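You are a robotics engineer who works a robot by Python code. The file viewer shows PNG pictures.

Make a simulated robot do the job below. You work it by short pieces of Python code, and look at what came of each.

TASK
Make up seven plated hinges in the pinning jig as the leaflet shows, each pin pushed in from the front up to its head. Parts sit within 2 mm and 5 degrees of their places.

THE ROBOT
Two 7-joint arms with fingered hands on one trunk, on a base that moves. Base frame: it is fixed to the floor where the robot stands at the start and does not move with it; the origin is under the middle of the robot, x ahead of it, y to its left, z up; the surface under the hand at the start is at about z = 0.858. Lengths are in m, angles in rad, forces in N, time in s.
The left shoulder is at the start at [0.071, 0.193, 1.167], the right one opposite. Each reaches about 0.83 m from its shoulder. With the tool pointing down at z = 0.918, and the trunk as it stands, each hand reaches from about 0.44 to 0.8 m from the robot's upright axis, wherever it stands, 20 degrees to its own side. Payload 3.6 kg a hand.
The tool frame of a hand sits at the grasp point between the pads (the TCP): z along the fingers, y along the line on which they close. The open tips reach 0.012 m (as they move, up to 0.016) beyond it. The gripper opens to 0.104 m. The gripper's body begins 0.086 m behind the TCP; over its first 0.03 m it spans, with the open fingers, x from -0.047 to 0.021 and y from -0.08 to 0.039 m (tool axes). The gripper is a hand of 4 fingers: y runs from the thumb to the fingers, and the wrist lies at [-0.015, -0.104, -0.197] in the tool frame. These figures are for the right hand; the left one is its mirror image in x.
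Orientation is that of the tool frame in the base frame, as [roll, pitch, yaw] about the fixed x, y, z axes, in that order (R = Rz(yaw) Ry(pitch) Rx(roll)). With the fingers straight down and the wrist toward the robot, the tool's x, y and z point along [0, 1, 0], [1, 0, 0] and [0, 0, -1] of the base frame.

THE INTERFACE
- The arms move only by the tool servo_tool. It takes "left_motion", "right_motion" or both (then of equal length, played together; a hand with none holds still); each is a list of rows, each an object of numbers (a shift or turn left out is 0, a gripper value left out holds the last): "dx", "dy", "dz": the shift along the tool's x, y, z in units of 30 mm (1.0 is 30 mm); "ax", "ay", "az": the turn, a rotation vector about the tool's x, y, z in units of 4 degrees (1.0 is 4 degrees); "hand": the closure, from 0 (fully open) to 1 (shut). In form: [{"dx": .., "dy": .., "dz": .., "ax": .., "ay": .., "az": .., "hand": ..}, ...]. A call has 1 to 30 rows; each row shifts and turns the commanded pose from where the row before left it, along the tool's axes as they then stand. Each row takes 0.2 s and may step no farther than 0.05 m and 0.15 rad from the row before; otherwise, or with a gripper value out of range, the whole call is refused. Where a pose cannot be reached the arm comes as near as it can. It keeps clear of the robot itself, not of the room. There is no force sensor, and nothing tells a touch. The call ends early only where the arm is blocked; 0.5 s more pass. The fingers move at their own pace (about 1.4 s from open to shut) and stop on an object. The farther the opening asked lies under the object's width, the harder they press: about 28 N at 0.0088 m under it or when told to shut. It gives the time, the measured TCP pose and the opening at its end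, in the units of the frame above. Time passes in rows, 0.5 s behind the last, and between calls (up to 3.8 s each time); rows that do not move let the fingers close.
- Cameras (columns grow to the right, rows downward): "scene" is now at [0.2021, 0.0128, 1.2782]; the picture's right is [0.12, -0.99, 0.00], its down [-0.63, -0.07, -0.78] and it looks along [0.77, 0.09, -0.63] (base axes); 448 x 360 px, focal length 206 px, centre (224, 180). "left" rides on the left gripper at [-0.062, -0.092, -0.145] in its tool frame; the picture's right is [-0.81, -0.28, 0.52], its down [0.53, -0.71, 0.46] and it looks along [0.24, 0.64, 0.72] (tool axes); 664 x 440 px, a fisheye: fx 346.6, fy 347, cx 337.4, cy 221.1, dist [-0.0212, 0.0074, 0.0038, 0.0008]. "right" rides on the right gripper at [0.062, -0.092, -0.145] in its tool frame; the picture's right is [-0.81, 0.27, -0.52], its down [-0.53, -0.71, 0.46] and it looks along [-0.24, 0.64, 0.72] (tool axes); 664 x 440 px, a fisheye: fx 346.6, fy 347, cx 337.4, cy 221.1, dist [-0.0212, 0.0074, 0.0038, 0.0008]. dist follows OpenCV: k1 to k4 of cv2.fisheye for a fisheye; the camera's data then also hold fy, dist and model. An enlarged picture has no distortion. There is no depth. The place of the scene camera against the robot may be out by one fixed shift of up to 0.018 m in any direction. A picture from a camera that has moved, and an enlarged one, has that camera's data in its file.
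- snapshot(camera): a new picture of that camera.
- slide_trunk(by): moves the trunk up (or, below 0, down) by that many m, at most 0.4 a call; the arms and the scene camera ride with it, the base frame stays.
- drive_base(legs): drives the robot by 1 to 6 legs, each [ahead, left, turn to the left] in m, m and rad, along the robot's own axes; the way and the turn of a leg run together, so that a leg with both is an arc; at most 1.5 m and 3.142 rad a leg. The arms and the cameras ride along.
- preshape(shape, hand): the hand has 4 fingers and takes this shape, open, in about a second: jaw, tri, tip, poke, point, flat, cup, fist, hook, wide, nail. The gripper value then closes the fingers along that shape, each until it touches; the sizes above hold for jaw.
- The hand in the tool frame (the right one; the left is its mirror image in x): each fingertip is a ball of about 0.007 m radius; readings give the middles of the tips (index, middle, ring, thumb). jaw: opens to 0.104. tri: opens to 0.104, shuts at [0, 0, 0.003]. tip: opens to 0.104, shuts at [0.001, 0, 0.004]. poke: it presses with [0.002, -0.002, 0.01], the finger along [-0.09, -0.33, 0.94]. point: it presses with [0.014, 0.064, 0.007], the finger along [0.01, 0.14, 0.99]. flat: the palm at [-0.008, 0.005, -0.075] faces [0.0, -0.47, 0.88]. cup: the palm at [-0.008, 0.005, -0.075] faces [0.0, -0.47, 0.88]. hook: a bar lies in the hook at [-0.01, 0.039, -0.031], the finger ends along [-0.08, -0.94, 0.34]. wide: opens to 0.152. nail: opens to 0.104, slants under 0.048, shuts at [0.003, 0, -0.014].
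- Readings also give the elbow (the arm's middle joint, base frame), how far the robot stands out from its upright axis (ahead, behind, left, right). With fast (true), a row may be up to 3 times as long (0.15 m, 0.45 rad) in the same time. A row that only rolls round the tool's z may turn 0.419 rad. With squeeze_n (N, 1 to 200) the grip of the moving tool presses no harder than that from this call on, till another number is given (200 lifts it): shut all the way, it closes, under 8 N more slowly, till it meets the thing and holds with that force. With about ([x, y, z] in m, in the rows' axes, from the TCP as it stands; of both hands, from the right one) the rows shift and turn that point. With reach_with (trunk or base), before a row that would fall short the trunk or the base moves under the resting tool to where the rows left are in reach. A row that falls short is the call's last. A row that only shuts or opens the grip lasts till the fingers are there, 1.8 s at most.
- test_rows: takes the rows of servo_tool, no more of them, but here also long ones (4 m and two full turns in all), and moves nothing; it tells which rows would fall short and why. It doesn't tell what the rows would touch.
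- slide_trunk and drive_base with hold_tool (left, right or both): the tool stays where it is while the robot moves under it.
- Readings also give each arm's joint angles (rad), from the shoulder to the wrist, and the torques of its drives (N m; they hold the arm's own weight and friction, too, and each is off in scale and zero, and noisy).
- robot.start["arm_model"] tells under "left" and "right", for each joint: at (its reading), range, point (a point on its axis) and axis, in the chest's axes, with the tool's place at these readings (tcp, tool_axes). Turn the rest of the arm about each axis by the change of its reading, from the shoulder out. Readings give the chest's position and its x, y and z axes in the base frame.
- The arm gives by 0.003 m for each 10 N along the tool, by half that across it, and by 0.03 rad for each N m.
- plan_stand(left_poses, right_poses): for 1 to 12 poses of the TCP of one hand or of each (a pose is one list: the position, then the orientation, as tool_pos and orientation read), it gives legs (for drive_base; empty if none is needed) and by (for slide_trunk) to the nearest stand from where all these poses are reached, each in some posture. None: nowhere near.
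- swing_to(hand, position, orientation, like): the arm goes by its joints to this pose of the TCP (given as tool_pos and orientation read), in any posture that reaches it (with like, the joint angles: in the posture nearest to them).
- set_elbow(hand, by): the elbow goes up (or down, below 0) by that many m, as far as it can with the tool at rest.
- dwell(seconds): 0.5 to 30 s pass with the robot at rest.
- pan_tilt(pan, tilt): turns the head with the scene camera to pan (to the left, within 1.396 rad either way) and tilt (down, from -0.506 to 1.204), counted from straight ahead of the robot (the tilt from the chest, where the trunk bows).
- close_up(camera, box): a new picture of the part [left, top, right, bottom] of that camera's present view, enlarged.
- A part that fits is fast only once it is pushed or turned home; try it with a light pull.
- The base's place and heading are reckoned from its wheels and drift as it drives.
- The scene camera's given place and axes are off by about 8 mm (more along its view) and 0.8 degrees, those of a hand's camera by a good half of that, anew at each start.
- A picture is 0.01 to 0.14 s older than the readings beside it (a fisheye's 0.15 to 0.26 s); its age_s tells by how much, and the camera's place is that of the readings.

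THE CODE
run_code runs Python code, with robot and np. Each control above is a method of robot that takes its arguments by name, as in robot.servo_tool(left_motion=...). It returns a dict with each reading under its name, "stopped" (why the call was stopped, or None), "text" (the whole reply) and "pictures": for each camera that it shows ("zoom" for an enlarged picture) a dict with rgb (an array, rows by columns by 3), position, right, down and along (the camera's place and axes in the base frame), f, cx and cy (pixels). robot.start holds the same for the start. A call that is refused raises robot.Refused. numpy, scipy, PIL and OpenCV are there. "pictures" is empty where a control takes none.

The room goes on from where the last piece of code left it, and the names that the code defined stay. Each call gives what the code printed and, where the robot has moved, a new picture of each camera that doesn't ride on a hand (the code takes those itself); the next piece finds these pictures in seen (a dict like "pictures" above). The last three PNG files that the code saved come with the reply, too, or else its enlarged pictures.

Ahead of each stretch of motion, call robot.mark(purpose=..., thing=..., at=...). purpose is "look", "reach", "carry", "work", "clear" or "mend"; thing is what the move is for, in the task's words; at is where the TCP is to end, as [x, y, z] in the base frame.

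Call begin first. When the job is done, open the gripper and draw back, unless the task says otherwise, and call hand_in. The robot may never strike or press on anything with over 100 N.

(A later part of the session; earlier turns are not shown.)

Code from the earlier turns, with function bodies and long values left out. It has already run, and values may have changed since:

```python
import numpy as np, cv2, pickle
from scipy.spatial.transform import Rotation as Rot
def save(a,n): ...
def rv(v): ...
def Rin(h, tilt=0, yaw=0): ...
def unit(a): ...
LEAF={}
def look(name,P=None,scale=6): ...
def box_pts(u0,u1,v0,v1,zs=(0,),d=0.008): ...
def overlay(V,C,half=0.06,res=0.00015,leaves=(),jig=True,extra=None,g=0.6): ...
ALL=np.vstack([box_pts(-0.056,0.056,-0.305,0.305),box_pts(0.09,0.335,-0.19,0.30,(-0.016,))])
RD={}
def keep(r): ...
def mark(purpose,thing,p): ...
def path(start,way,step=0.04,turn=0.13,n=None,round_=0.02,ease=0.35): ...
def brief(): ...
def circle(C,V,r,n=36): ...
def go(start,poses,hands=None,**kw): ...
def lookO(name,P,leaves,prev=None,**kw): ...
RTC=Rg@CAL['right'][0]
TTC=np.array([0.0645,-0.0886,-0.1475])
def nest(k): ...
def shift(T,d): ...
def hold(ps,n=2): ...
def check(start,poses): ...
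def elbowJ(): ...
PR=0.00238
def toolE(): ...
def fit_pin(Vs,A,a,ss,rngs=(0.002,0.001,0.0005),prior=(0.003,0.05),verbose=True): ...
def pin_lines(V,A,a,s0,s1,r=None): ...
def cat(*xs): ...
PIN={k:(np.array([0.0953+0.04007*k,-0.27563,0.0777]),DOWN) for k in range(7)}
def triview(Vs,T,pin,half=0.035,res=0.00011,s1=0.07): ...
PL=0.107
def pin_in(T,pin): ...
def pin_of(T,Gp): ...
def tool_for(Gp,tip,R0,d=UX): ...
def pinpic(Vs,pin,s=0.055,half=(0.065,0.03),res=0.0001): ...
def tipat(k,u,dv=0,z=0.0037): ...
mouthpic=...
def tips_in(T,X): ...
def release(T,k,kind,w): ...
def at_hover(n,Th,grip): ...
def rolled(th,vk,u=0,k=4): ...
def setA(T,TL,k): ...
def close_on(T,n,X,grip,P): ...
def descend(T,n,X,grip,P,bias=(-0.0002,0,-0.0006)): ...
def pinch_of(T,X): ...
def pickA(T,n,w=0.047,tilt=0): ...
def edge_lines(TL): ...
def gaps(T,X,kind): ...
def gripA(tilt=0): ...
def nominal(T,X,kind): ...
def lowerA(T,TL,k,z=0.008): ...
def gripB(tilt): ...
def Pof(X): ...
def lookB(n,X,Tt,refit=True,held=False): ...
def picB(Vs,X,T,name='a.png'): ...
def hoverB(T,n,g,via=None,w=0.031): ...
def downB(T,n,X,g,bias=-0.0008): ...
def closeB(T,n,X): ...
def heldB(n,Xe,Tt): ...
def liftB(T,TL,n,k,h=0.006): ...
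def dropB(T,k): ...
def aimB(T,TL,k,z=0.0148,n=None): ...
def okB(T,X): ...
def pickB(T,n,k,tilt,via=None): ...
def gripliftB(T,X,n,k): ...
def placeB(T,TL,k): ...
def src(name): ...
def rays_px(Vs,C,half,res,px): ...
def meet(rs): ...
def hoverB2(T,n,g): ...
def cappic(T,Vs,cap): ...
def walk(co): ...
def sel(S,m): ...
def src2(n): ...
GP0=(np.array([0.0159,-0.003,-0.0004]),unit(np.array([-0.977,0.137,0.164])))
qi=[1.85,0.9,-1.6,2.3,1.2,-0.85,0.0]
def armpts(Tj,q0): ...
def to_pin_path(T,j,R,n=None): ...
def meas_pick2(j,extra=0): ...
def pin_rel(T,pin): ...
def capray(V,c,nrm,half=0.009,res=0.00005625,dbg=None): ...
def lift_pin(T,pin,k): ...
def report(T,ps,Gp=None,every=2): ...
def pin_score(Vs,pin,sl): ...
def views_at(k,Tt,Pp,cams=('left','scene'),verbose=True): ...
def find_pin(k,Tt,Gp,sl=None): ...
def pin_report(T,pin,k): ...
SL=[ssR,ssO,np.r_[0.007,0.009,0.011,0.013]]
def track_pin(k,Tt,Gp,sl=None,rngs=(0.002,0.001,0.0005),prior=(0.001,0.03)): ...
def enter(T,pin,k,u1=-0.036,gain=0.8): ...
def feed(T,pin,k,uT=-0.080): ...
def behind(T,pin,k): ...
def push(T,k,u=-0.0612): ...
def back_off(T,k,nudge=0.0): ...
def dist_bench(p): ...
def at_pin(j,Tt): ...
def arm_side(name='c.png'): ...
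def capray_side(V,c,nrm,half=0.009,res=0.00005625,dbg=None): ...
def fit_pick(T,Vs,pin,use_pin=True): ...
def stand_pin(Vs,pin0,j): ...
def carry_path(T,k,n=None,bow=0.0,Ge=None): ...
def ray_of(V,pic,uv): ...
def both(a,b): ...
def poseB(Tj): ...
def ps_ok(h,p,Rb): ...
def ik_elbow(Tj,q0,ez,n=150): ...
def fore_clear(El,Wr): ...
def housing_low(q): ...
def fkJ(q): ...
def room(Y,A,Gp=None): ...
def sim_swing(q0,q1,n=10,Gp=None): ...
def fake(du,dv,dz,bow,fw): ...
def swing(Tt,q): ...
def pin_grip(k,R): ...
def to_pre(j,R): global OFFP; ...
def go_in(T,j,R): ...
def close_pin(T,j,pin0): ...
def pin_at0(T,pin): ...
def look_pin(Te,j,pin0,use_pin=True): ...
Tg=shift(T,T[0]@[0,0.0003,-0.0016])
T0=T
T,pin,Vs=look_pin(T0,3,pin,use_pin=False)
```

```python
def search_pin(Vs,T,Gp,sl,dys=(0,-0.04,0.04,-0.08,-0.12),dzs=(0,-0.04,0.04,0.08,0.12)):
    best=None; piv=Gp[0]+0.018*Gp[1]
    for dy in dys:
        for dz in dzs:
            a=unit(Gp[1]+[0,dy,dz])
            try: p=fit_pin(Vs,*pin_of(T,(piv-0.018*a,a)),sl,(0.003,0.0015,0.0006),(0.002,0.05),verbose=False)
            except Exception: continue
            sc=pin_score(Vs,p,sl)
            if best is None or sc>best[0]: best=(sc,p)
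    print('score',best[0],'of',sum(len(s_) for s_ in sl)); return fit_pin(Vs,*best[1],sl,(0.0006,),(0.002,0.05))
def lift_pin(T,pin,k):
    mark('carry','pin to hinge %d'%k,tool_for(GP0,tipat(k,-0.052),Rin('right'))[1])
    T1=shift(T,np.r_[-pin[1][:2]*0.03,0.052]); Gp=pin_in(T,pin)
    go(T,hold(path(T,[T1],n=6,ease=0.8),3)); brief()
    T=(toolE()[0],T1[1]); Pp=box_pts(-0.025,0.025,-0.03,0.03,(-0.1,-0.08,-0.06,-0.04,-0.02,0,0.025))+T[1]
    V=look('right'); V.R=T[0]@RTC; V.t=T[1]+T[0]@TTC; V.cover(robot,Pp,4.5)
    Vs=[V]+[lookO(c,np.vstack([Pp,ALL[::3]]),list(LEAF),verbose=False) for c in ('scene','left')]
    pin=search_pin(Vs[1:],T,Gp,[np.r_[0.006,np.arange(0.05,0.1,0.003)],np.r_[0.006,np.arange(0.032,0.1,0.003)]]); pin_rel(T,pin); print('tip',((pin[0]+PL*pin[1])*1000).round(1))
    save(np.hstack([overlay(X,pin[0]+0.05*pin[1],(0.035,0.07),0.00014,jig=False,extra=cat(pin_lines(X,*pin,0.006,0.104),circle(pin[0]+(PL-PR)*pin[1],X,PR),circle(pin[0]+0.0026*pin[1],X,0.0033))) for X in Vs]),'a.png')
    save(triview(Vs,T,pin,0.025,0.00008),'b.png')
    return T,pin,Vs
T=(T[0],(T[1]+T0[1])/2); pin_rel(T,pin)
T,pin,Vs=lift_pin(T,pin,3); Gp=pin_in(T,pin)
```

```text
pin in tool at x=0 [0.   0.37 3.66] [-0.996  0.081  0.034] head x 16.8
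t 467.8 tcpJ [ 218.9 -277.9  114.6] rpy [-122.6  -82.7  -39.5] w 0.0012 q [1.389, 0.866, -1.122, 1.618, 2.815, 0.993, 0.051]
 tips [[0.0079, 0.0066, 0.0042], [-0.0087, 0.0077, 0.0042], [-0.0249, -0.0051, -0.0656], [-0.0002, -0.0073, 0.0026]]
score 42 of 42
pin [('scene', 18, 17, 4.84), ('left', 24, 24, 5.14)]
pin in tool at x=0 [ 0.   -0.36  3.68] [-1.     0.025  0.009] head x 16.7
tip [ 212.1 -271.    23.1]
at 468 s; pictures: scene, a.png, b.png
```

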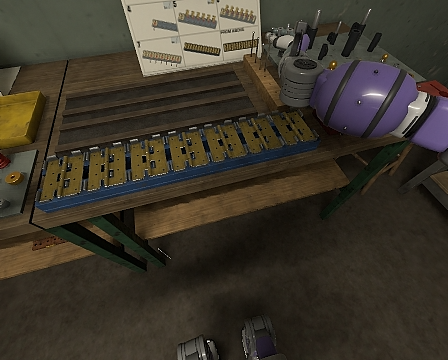

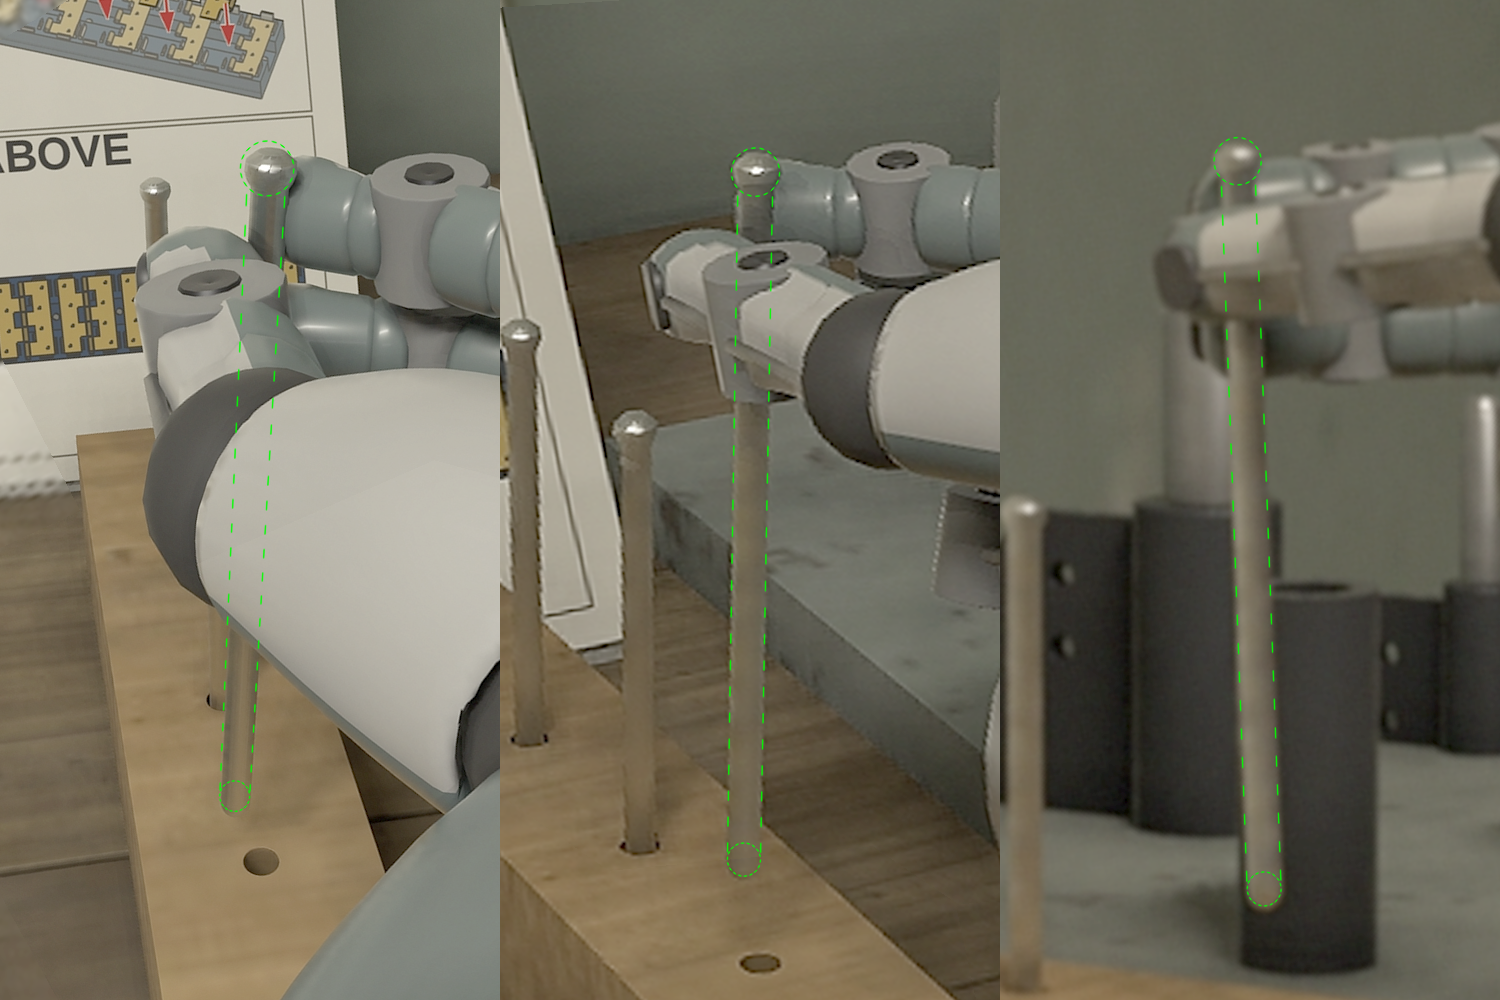

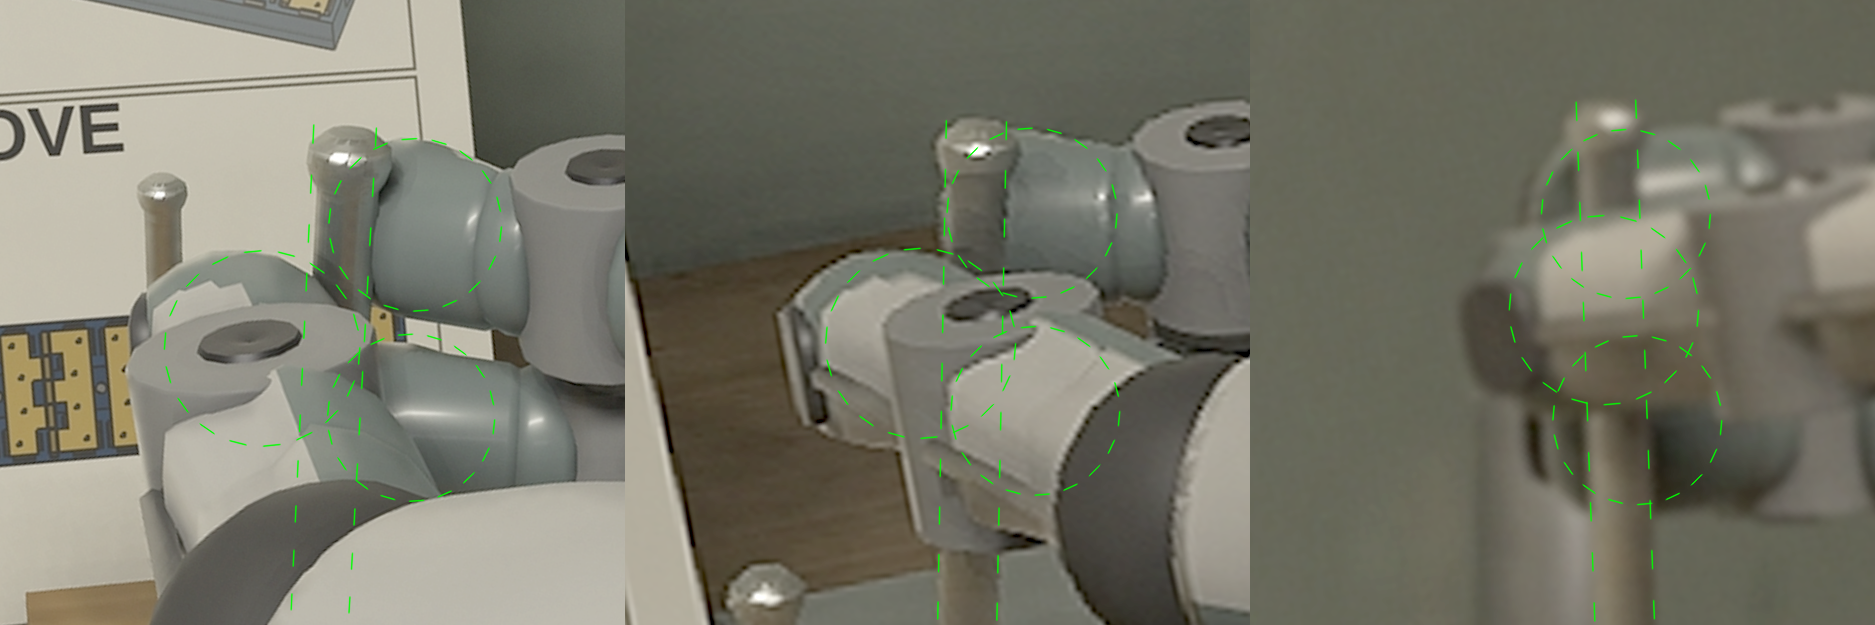

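```python
del PIN[3]
def swing_over(T,Gp,k,ez=0.2,q0=None,run=True):
    piv=Gp[0]+0.02*Gp[1]; a=unit(np.array([Gp[1][0],Gp[1][1]*0.5,Gp[1][2]+0.08])); Ge=(piv-0.02*a,a)
    Tn=tool_for(Ge,tipat(k,0.035,0,0.05),Rin('right')); qn,e,m,A=ik_elbow(Tn,np.array(q0 if q0 is not None else qi),ez); print('q',qn.round(2),round(e,4),round(m,2))
    sim_swing(RD['right_joint angles'],qn,10,Gp=Ge)
    return Ge,Tn,qn
Ge,Tn,qn=swing_over(T,Gp,3)
swing(Tn,qn); keep(robot.dwell(seconds=0.5))
def find_pin(k,Tt,Gp,sl=None):
    pin=pin_of(Tt,Gp); Pp=np.vstack([pin[0]+np.outer(np.arange(-0.005,0.115,0.005),pin[1])+d for d in([0,0,0],[0,.012,0],[0,-.012,0],[0,0,.012],[0,0,-.012])])
    T,Vs=views_at(k,Tt,Pp,verbose=False); pin=search_pin(Vs,T,Gp,sl or SL,(0,-0.04,0.04,0.08),(0,-0.04,0.04,-0.08,0.08)); pin_report(T,pin,k)
    save(pinpic(Vs,pin,half=(0.075,0.035),res=0.00013),'a.png')
    return T,pin,Vs
T,pin,Vs=find_pin(3,toolE(),Ge)
```

```text
q [ 1.74  0.46 -1.3   1.88  1.39 -1.13 -0.24] 0.0 0.63
0.0 [ 217. -279.  115.] wrist [  -3. -240.  125.] elbow [-246. -397.  157.] hand 68(5) pins 41 fore (59, 0.115, 0) tip [ 220. -269.   25.]
0.1 [ 221. -190.  153.] wrist [  -2. -215.  136.] elbow [-234. -387.  157.] hand 83(0) pins 56 fore (64, 0.115, 0) tip [ 231. -187.   63.]
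0.2 [ 202. -103.  181.] wrist [  -2. -190.  148.] elbow [-223. -378.  159.] hand 95(0) pins 125 fore (70, 0.115, 0) tip [ 223. -107.   93.]
0.3 [167. -24. 198.] wrist [  -3. -166.  161.] elbow [-212. -368.  161.] hand 108(0) pins 201 fore (78, 0.115, 0) tip [199. -34. 114.]
0.4 [119.  42. 200.] wrist [  -7. -142.  174.] elbow [-202. -357.  165.] hand 121(0) pins 264 fore (87, 0.115, 0) tip [164.  27. 122.]
0.5 [ 68.  90. 188.] wrist [ -11. -119.  188.] elbow [-191. -347.  169.] hand 134(0) pins 283 fore (96, 0.115, 0) tip [125.  74. 119.]
0.6 [ 20. 121. 164.] wrist [-18. -97. 201.] elbow [-181. -336.  174.] hand 133(6) pins 304 fore (106, 0.115, 0) tip [ 88. 104. 106.]
0.7 [-20. 133. 133.] wrist [-26. -76. 214.] elbow [-172. -324.  179.] hand 112(7) pins 326 fore (116, 0.115, 0) tip [ 58. 118.  88.]
0.8 [-46. 130. 100.] wrist [-36. -55. 227.] elbow [-163. -313.  186.] hand 79(7) pins 349 fore (123, 0.3, 3) tip [ 38. 118.  69.]
0.9 [-58. 113.  72.] wrist [-47. -36. 240.] elbow [-155. -301.  192.] hand 51(7) pins 373 fore (121, 0.3, 3) tip [ 31. 107.  55.]
1.0 [-56.  88.  53.] wrist [-59. -17. 252.] elbow [-147. -289.  200.] hand 32(7) pins 397 fore (122, 0.3, 3) tip [35. 87. 50.]
Traceback (most recent call last):
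  File "code243", line 8, in <module>
    swing(Tn,qn); keep(robot.dwell(seconds=0.5))
    ~~~~~^^^^^^^
  File "code231", line 2, in swing
    pB=poseB(Tt); t0=RD['time_s']; r=keep(robot.swing_to(hand='right',position=pB[:3],orientation=pB[3:],like=[float(x) for x in q])); print('swing took',round(RD['time_s']-t0,1)); brief(); print('elbow',elbowJ()); return r
                                          ~~~~~~~~~~~~~~^^^^^^^^^^^^^^^^^^^^^^^^^^^^^^^^^^^^^^^^^^^^^^^^^^^^^^^^^^^^^^^^^^^^^^^^^^^^
Refused: it found no way there; nothing moved
at 468 s; pictures: scene
```

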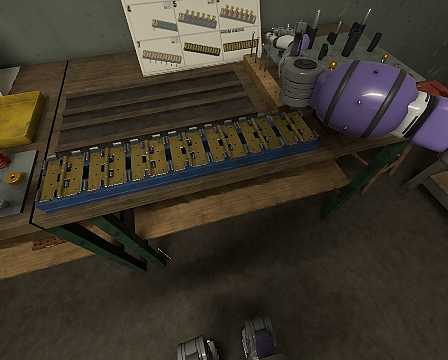

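```python
for zt in (0.08,0.11):
    Tn=tool_for(Ge,tipat(3,0.045,0.01,zt),Rin('right')); qn,e,m,A=ik_elbow(Tn,qn,0.2); print(zt,qn.round(2),m)
    try:
        swing(Tn,qn); done=True; break
    except robot.Refused as ex: print('refused',ex); done=False
def find_pin(k,Tt,Gp,sl=None):
    pin=pin_of(Tt,Gp); Pp=np.vstack([pin[0]+np.outer(np.arange(-0.005,0.115,0.005),pin[1])+d for d in([0,0,0],[0,.012,0],[0,-.012,0],[0,0,.012],[0,0,-.012])])
    T,Vs=views_at(k,Tt,Pp,verbose=False); pin=search_pin(Vs,T,Gp,sl or SL,(0,-0.04,0.04,0.08),(0,-0.04,0.04,-0.08,0.08)); pin_report(T,pin,k)
    save(pinpic(Vs,pin,half=(0.075,0.035),res=0.00013),'a.png')
    return T,pin,Vs
if done:
    keep(robot.dwell(seconds=0.5)); T,pin,Vs=find_pin(3,toolE(),Ge)
```

```text
0.08 [ 1.74  0.39 -1.19  1.83  1.4  -1.23 -0.25] 0.6820916159964048
refused it found no way there; nothing moved
0.11 [ 1.73  0.36 -1.08  1.83  1.4  -1.34 -0.24] 0.6652057545064198
refused it found no way there; nothing moved
at 468 s; pictures: scene
```

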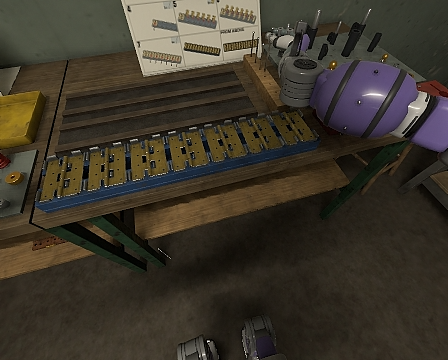

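```python
def joint_arc(T,q0,q1,Tn,fs):
    """tool poses along the straight joint way, bent to start at T and end at Tn"""
    q0=np.array(q0);q1=np.array(q1); Y0=fkJ(q0)[0]; Y1=fkJ(q1)[0]; out=[]
    a0=Rot.from_matrix(T[0]@Y0[0].T).as_rotvec(); a1=Rot.from_matrix(Tn[0]@Y1[0].T).as_rotvec()
    for f_ in fs:
        Y=fkJ(q0*(1-f_)+q1*f_)[0]; out.append((rv(a0*(1-f_)+a1*f_)@Y[0],Y[1]+(T[1]-Y0[1])*(1-f_)+(Tn[1]-Y1[1])*f_))
    return out
def eased(n,e=0.6): t=np.arange(1,n+1)/n; return (1-e)*t+e*(3*t**2-2*t**3)
Tn=tool_for(Ge,tipat(3,0.035,0,0.05),Rin('right')); qn,e,m,A=ik_elbow(Tn,qn,0.2)
q0=np.array(RD['right_joint angles'])
ps=joint_arc(T,q0,qn,Tn,eased(27)); print('whole arc',check(T,ps))
ps=joint_arc(T,q0,qn,Tn,0.28*eased(8)); assert check(T,ps)
go(T,ps); T=ps[-1]; brief(); print('expected',(q0*0.72+qn*0.28).round(2),'elbow',elbowJ())
try:
    swing(Tn,qn); done=True
except robot.Refused as ex: print('refused',ex); done=False
if done:
    keep(robot.dwell(seconds=0.5)); T,pin,Vs=find_pin(3,toolE(),Ge)
```

```text
whole arc True
t 469.9 tcpJ [176.4 -39.4 194.7] rpy [100.5 -70.3 141.8] w 0.0019 q [1.496, 0.754, -1.19, 1.688, 2.396, 0.403, 0.0]
 tips [[0.0079, 0.0066, 0.0042], [-0.0087, 0.0077, 0.0042], [-0.0253, -0.0044, -0.0662], [-0.0008, -0.0079, 0.0024]]
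expected [ 1.49  0.75 -1.17  1.69  2.41  0.4  -0.03] elbow [-0.2115 -0.3691  0.1623]
swing took 3.1
t 473.0 tcpJ [-54.7  87.1  53.3] rpy [-180.     5.3  179.5] w 0.0001 q [1.745, 0.463, -1.3, 1.888, 1.388, -1.124, -0.237]
 tips [[0.008, 0.006, 0.0048], [-0.0087, 0.0077, 0.0042], [-0.0253, -0.0044, -0.0662], [-0.0007, -0.0092, 0.0034]]
elbow [-0.1459 -0.288   0.2047]
tool err [-2.31  0.77  0.15] [-0.06  0.07 -0.17]
vs reading [-2.31  0.77  0.15] [-0.06  0.07 -0.17]
score 34 of 35
pin [('right', 12, 11, 4.74), ('left', 19, 18, 4.84), ('scene', 4, 4, 4.49)]
in tool [ 0.   -0.85  3.49] [-0.9949  0.0366  0.0942] | tip [33.47  2.44 47.37] dir [ 0.9997  0.024  -0.0071]
at 474 s; pictures: scene, a.png
```

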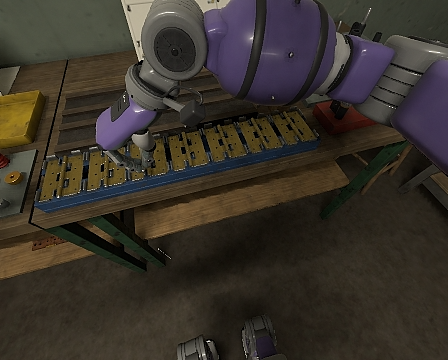

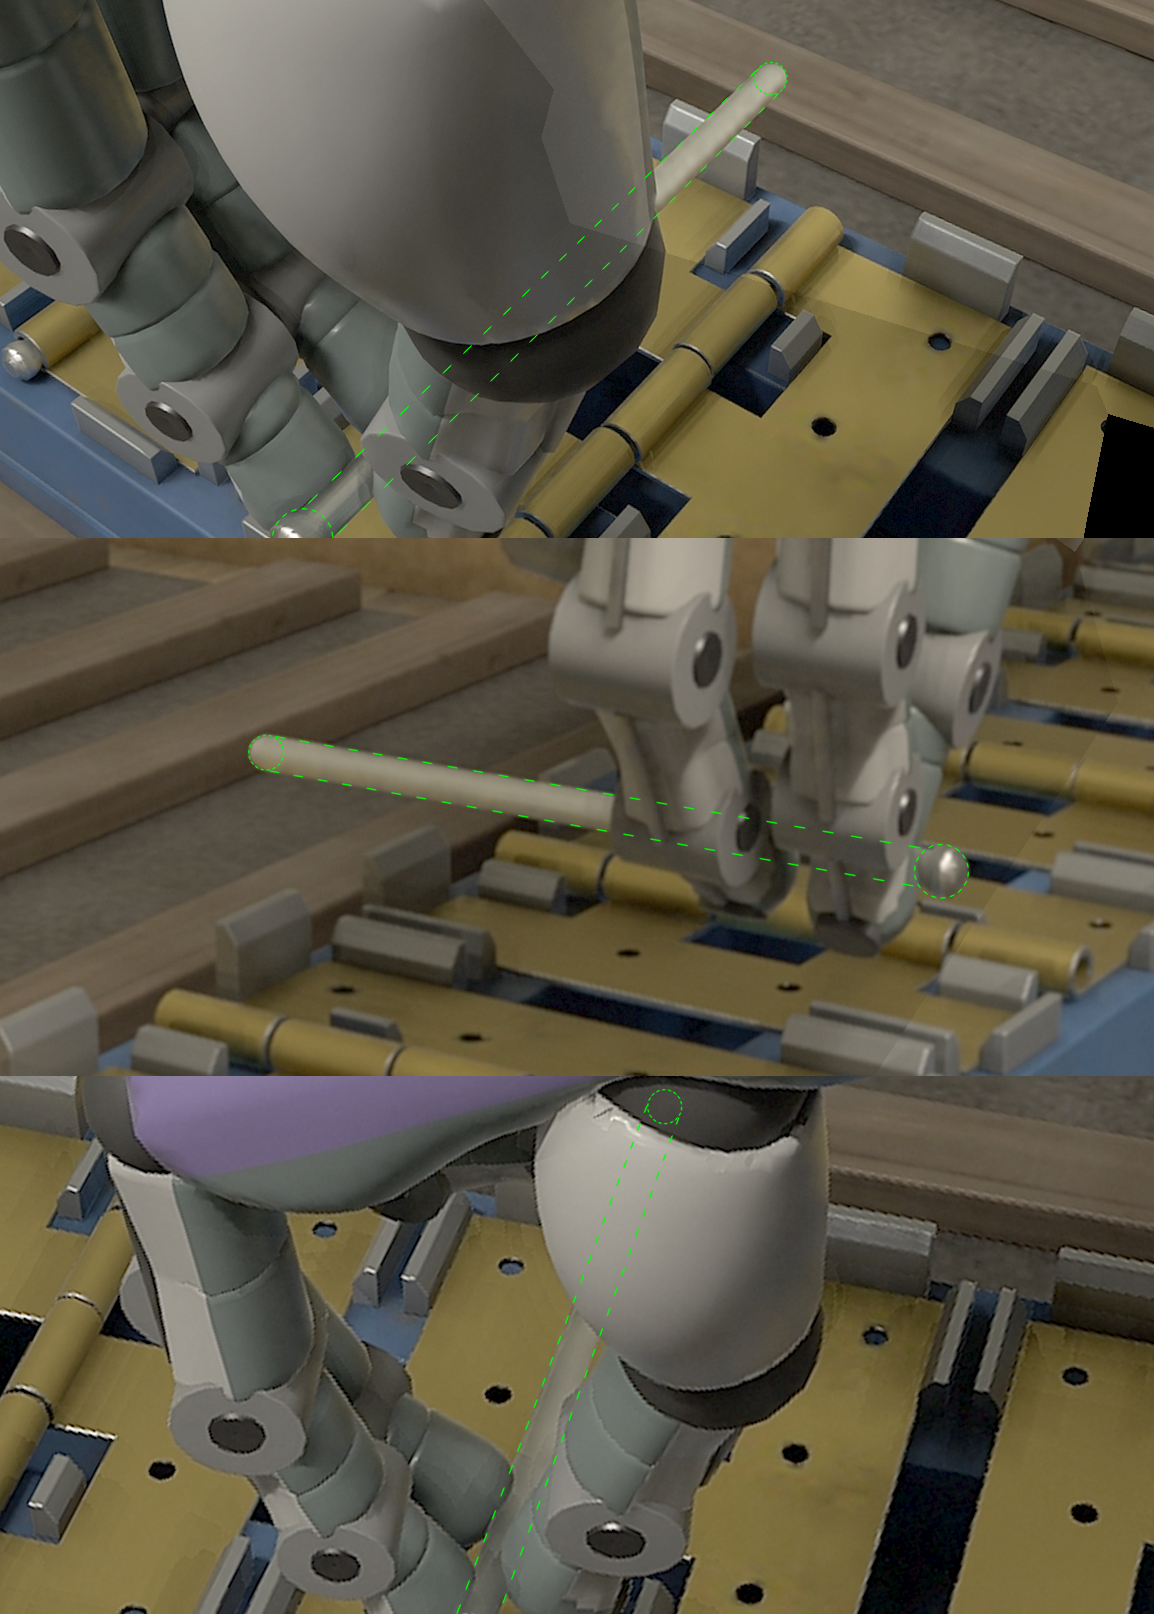

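```python
def to_mouth(T,pin,k):
    Gp=pin_in(T,pin); Ta=tool_for(Gp,tipat(k,-0.0552,0,0.0041),Rin('right'))
    way=[shift(Ta,[0.012,0,0.034]),shift(Ta,[-0.009,0,0.012]),shift(Ta,[-0.007,0,0.0005])]
    ps=path(T,way,step=0.022,round_=0.012,ease=0.7)+[shift(Ta,[-0.004,0,0]),Ta]
    tp=[((lambda q:q[0]+PL*q[1]-nest(k)[1])(pin_of(Y,Gp))*1000).round(0).tolist() for Y in ps]; print(tp)
    assert all(p[0]<-54 or p[2]>20 for p in tp) and check(T,ps)
    go(T,hold(ps,4)); brief(); print('elbow',elbowJ())
    T,pin,Vs=track_pin(k,Ta,Gp,rngs=(0.003,0.0015,0.0006))
    save(mouthpic(Vs[:2],pin,k,res=0.00003),'a.png'); return T,pin,Vs
T,pin,Vs=to_mouth(T,pin,3)
```

```text
[[26.0, 2.0, 46.0], [12.0, 2.0, 45.0], [-6.0, 1.0, 43.0], [-25.0, 1.0, 40.0], [-44.0, 0.0, 36.0], [-57.0, 0.0, 24.0], [-63.0, 0.0, 13.0], [-62.0, 0.0, 5.0], [-59.0, 0.0, 4.0], [-55.0, 0.0, 4.0]]
t 476.4 tcpJ [-145.1   87.1    9.1] rpy [179.9   5.4 178. ] w 0.0021 q [1.613, 0.515, -1.389, 2.203, 1.084, -1.119, 0.073]
 tips [[0.0087, 0.0072, 0.0031], [-0.0087, 0.0077, 0.0042], [-0.0253, -0.0044, -0.0662], [0.0, -0.0074, 0.0034]]
elbow [-0.1644 -0.3044  0.1656]
tool err [-0.53  0.    0.36] [ 0.03  0.07 -0.17]
vs reading [-1.38  0.67  0.76] [-0.01  0.02 -0.24]
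pin [('right', 12, 12, 4.54), ('left', 19, 17, 5.09), ('scene', 4, 3, 4.44)]
in tool [ 0.   -0.6   2.74] [-0.9911  0.0294  0.1299] | tip [-55.77  -0.67   1.85] dir [ 0.9993 -0.0102 -0.0372]
at 476 s; pictures: scene, a.png
```

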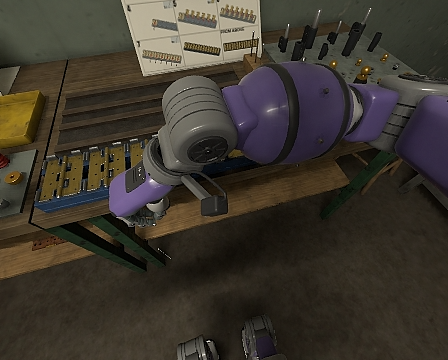

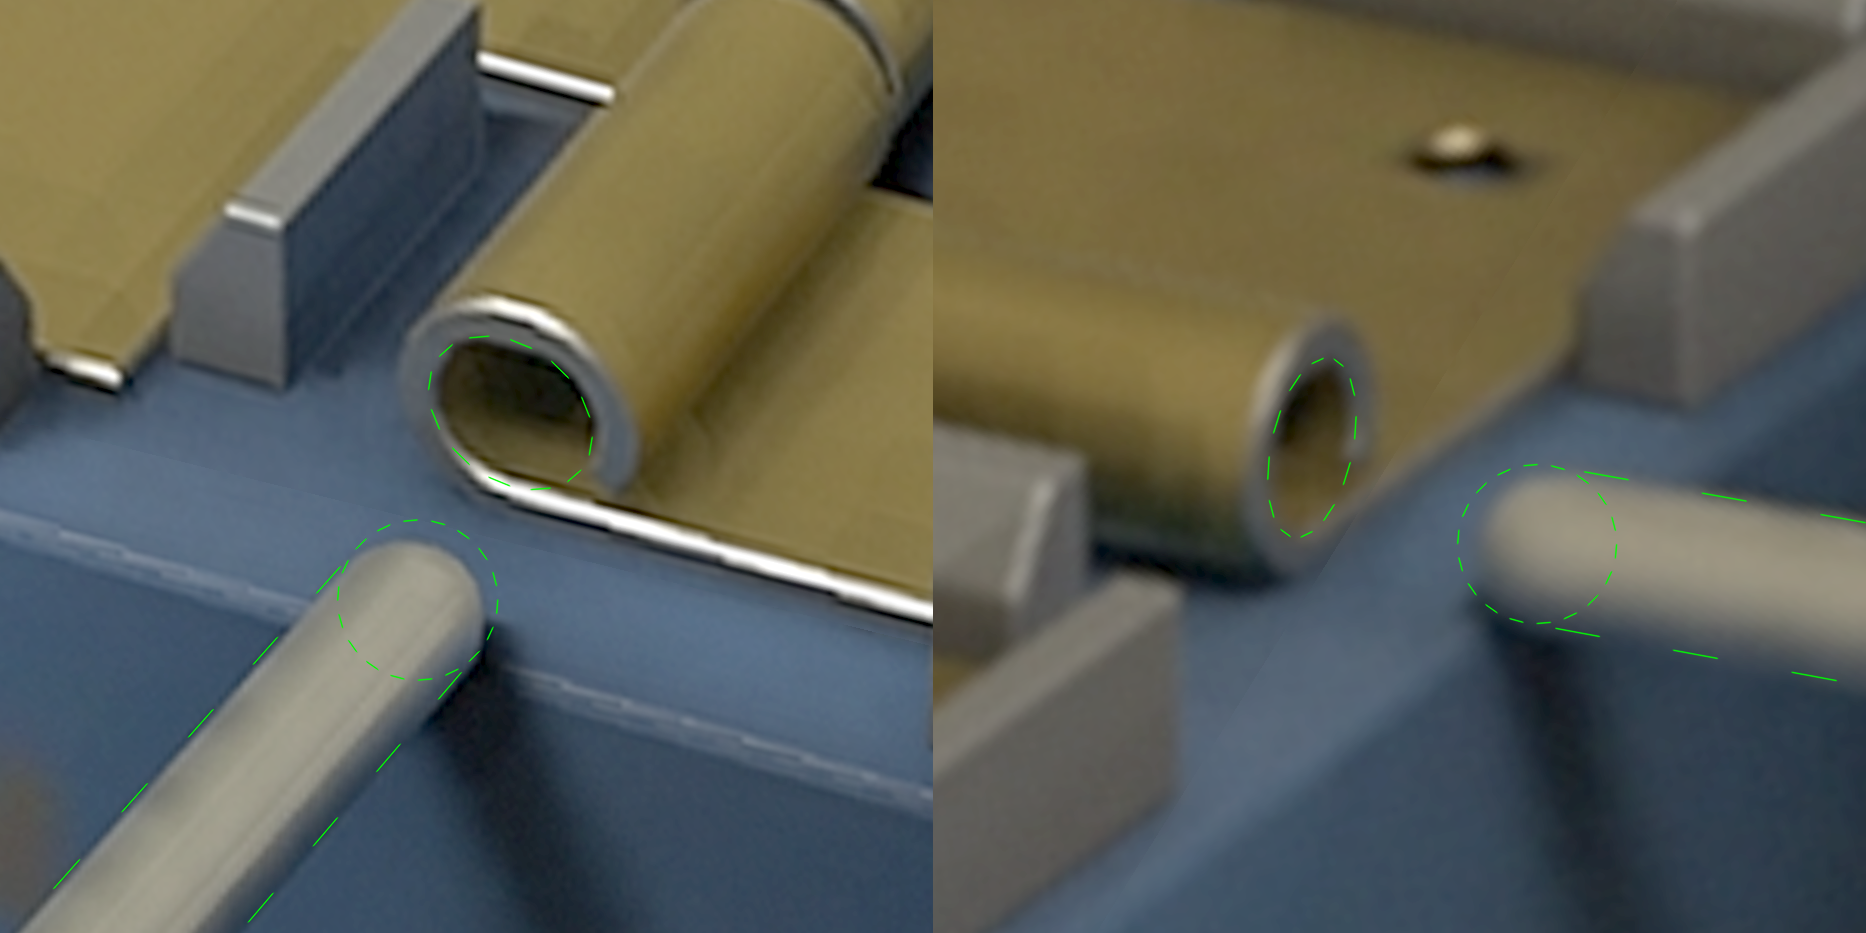

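```python
def aim_pin(T,pin,k,u=-0.0542,z=0.0041,n=2,extra=0.0):
    Gp=pin_in(T,pin); Ta=tool_for(Gp,tipat(k,u,0,z),T[0],d=unit(np.array([1,0,extra])))
    go(T,hold(path(T,[Ta],n=n,ease=0.5),4)); brief()
    T,pin,Vs=track_pin(k,Ta,Gp,rngs=(0.003,0.0015,0.0006))
    save(mouthpic(Vs[:2],pin,k,res=0.00003),'a.png'); return T,pin,Vs
T,pin,Vs=aim_pin(T,pin,3,z=0.0045,extra=0.006)
```

```text
t 477.7 tcpJ [-143.2   87.5    6. ] rpy [179.5   7.9 178.6] w 0.0021 q [1.604, 0.52, -1.4, 2.222, 1.033, -1.11, 0.065]
 tips [[0.0087, 0.0072, 0.0031], [-0.0087, 0.0077, 0.0042], [-0.0253, -0.0044, -0.0662], [0.0, -0.0074, 0.0034]]
tool err [-0.18  0.27 -1.03] [ 0.29 -0.07  0.21]
vs reading [-2.22  0.22  1.57] [-0.04  0.07 -0.19]
pin [('right', 12, 12, 4.49), ('left', 19, 18, 5.04), ('scene', 4, 3, 4.44)]
in tool [ 0.   -0.68  2.65] [-0.9912  0.0288  0.1293] | tip [-54.38   0.48   3.72] dir [1.     0.0031 0.0078]
at 478 s; pictures: scene, a.png
```

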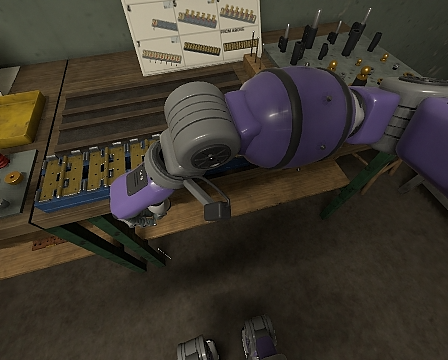

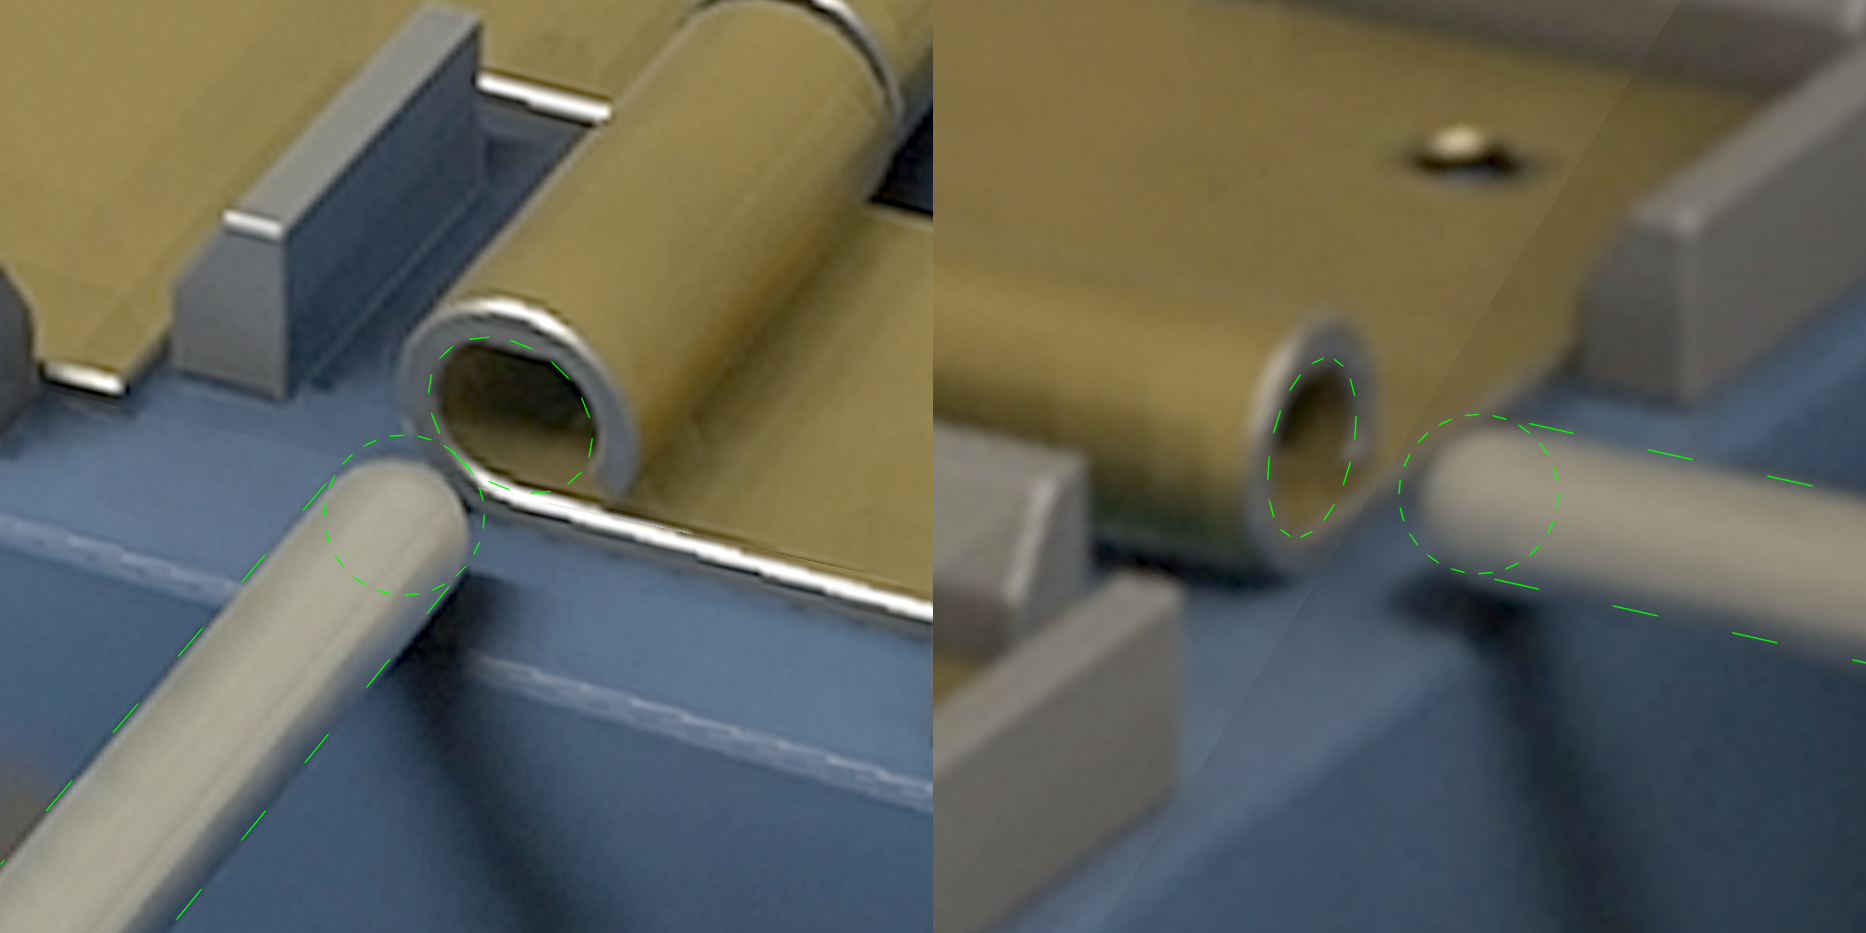

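```python
T,pin,Vs=enter(T,pin,3)
def entered(pin,k,u): tip=pin[0]+PL*pin[1]-nest(k)[1]; return abs(tip[0]-u)<0.0025 and abs(tip[1])<0.0009 and abs(tip[2]-0.00375)<0.0009 and pin[1][0]>0.9997
print(entered(pin,3,-0.036))
```

```text
t 479.4 tcpJ [-124.3   87.3    9.8] rpy [179.7   7.4 178.3] w 0.0021 q [1.621, 0.517, -1.384, 2.159, 1.087, -1.096, 0.01]
 tips [[0.0087, 0.0072, 0.0031], [-0.0087, 0.0077, 0.0042], [-0.0253, -0.0044, -0.0662], [0.0, -0.0074, 0.0034]]
tool err [-0.07 -0.12  1.01] [-0.1  -0.03 -0.07]
vs reading [-2.75  0.2  -0.5 ] [ 0.14 -0.04 -0.06]
pin [('right', 3, 3, 4.49), ('left', 13, 13, 5.09), ('scene', 4, 3, 4.44)]
in tool [ 0.   -0.69  2.56] [-0.9905  0.0304  0.1344] | tip [-36.07  -0.02   4.43] dir [ 1.      0.0004 -0.0046]
A in nest [ 0.26 -0.06 -0.14] [ 0.17 -0.    0.04]
B in nest [ 0.24  0.06 -0.03] [-0.34  0.05  0.12]
True
at 479 s; pictures: scene, a.png
```

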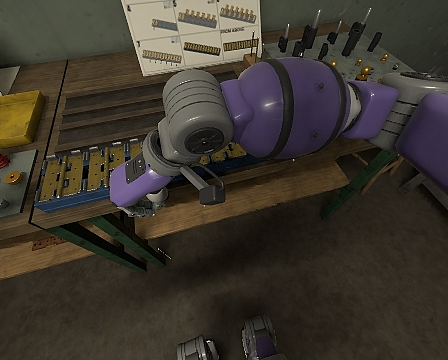

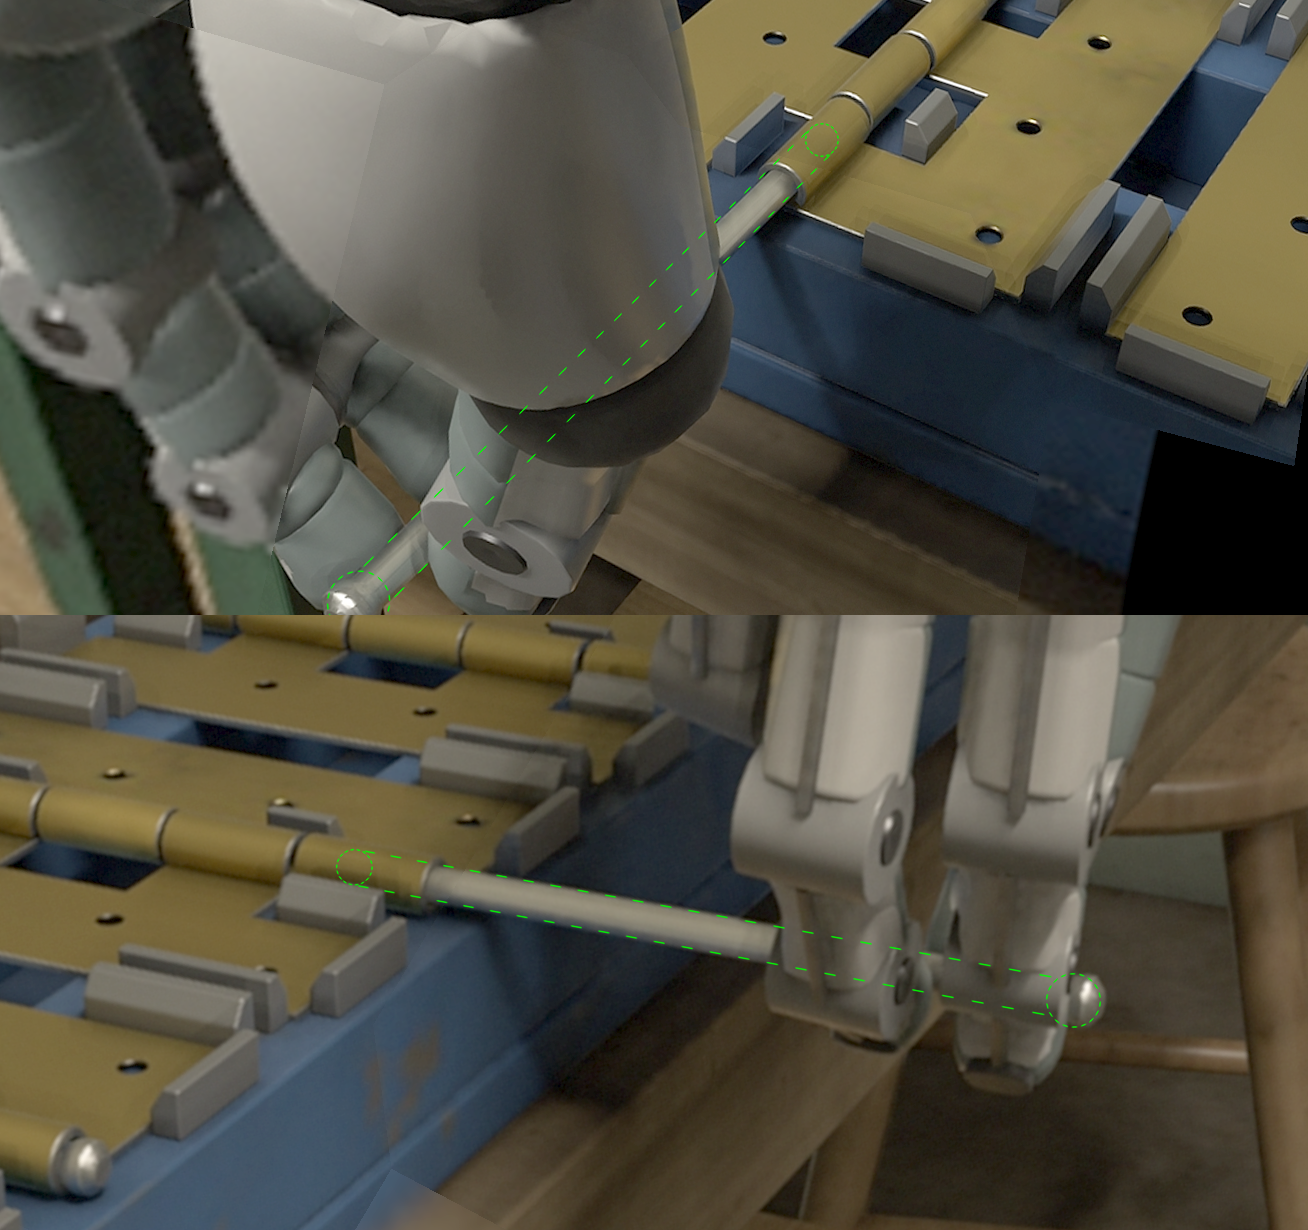

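```python
T,pin,Vs=feed(T,pin,3)
assert entered(pin,3,0.0105),'check'
import shutil; 
T,head,Vs=behind(T,pin,3)
```

```text
t 481.7 tcpJ [-78.   86.7   9.6] rpy [179.7   7.4 178.3] w 0.0021 q [1.646, 0.496, -1.358, 1.99, 1.197, -1.058, -0.152]
 tips [[0.0087, 0.0072, 0.0031], [-0.0087, 0.0077, 0.0042], [-0.0253, -0.0044, -0.0662], [0.0, -0.0074, 0.0034]]
tool err [ 0.1  -0.57  0.31] [-0.03  0.06  0.01]
vs reading [-2.18  0.2  -0.77] [ 0.11  0.02 -0.04]
pin [('right', 3, 0, 4.54), ('left', 2, 0, 4.74), ('scene', 4, 4, 4.54)]
in tool [ 0.   -0.75  2.59] [-0.9906  0.0303  0.1335] | tip [10.84 -0.68  3.94] dir [ 1.      0.0005 -0.0048]
A in nest [ 0.21 -0.1  -0.02] [0.23 0.04 0.06]
B in nest [ 0.18 -0.11  0.06] [-0.39  0.11 -0.21]
t 485.3 tcpJ [-114.3   84.1   10.4] rpy [179.7   7.5 178.3] w 0.0 q [1.634, 0.524, -1.382, 2.129, 1.119, -1.08, -0.026]
 tips [[0.0073, 0.0013, 0.0021], [-0.0088, 0.0041, 0.0028], [-0.0246, -0.007, -0.0599], [-0.0009, -0.0051, 0.0028]]
tool err [-0.12  0.61 -0.8 ] [-0.   -0.04  0.04]
vs reading [-3.09  0.59  0.68] [ 0.11  0.04 -0.  ]
tips [[-124.1, -0.7, 6.2], [-107.9, 1.6, 7.6], [-116.0, -7.4, 6.5]] head [-96.2   0.    3.7]
at 496 s; pictures: scene, a.png
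```

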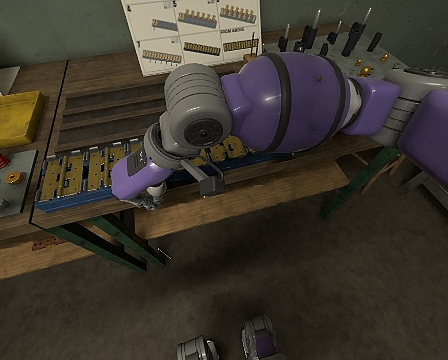

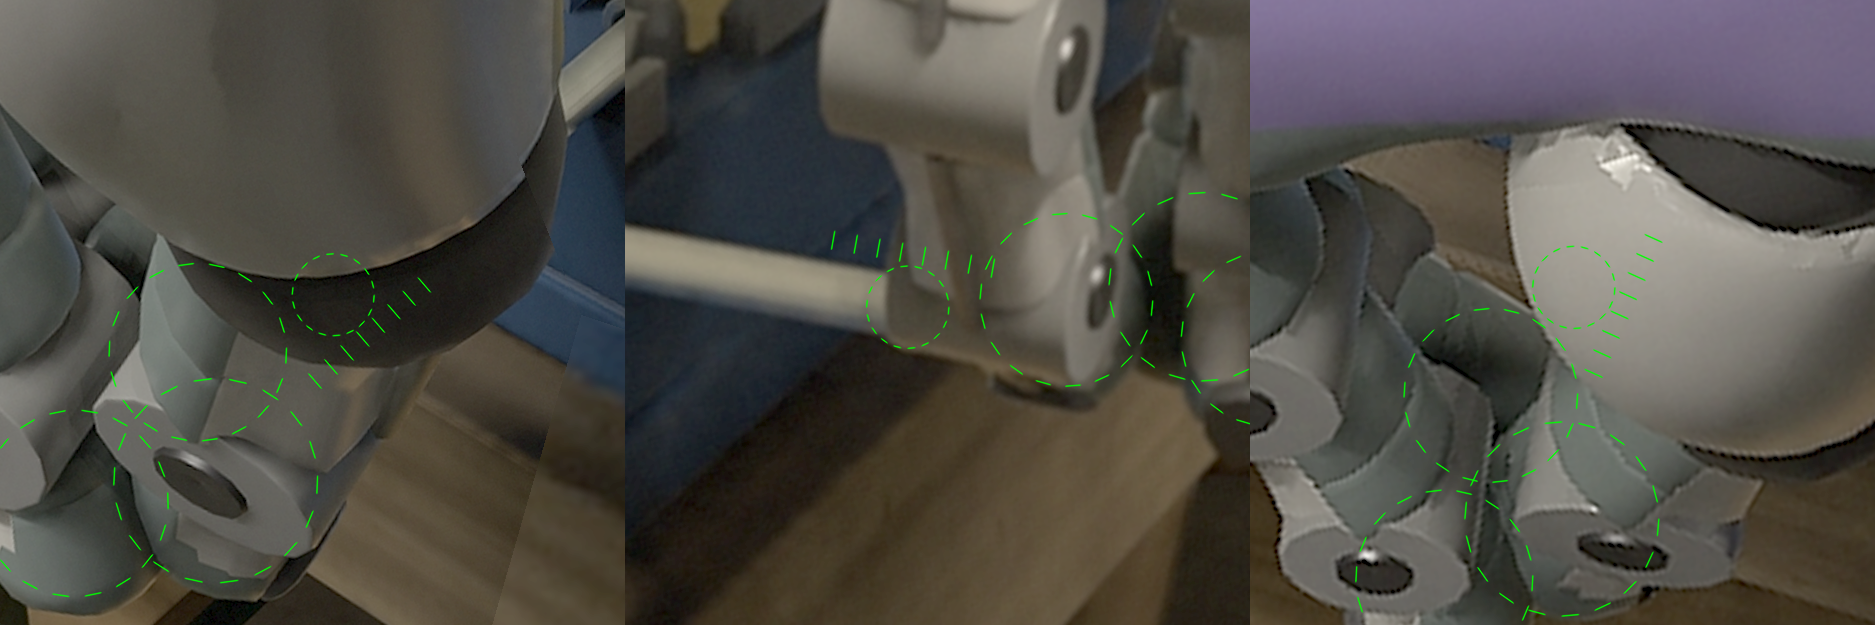

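```python
MID=np.array([-0.0084,0.003,0.0039])
T,Vs=push(T,3,-0.0600)
b=T[0]@MID+T[1]-nest(3)[1]
T,Vs=back_off(T,3,0.0 if b[0]>-0.0607 else 0.0014)
```

```text
t 500.9 tcpJ [-69.9  83.2  11.7] rpy [179.6   7.1 178.5] w 0.0 q [1.658, 0.499, -1.354, 1.958, 1.239, -1.052, -0.192]
 tips [[0.0091, 0.002, 0.0038], [-0.0083, 0.0032, 0.0033], [-0.025, -0.007, -0.059], [-0.0009, -0.0051, 0.0028]]
[15.3, 1.09, 8.98, 0.15, -1.29, 1.06, -0.15]
tool err [-2.18 -0.23  0.03] [0.11 0.25 0.16]
vs reading [-1.47  0.38 -0.23] [ 0.09 -0.11 -0.09]
tips [[-79.6, -1.0, 4.7], [-62.4, -0.3, 7.4], [-70.0, -8.4, 6.9]] ball [-62.2  -0.5   6.8]
A in nest [ 0.4   0.12 -0.14] [-0.02  0.09 -0.34]
B in nest [ 0.26 -0.16  0.01] [-0.33  0.16 -0.21]
[16.0, 1.46, 9.15, -0.41, -1.87, 1.08, -0.23]
t 517.3 tcpJ [-81.1  71.6  52.9] rpy [179.7   7.4 178.4] w 0.0247 q [1.73, 0.541, -1.312, 2.051, 1.302, -1.112, -0.133]
 tips [[0.0072, 0.0193, 0.0041], [-0.0095, 0.02, 0.0041], [-0.0253, -0.0065, -0.0537], [0.0, -0.0214, 0.003]]
tool err [ 2.23  0.24 -0.02] [-0.15 -0.28 -0.2 ]
vs reading [-0.6   0.24  0.23] [ 0.   -0.1  -0.11]
A in nest [ 0.35  0.18 -0.19] [-0.04  0.05 -0.35]
B in nest [ 0.3  -0.39  0.01] [-0.37  0.09 -0.06]
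at 517 s; pictures: scene, a.png
```

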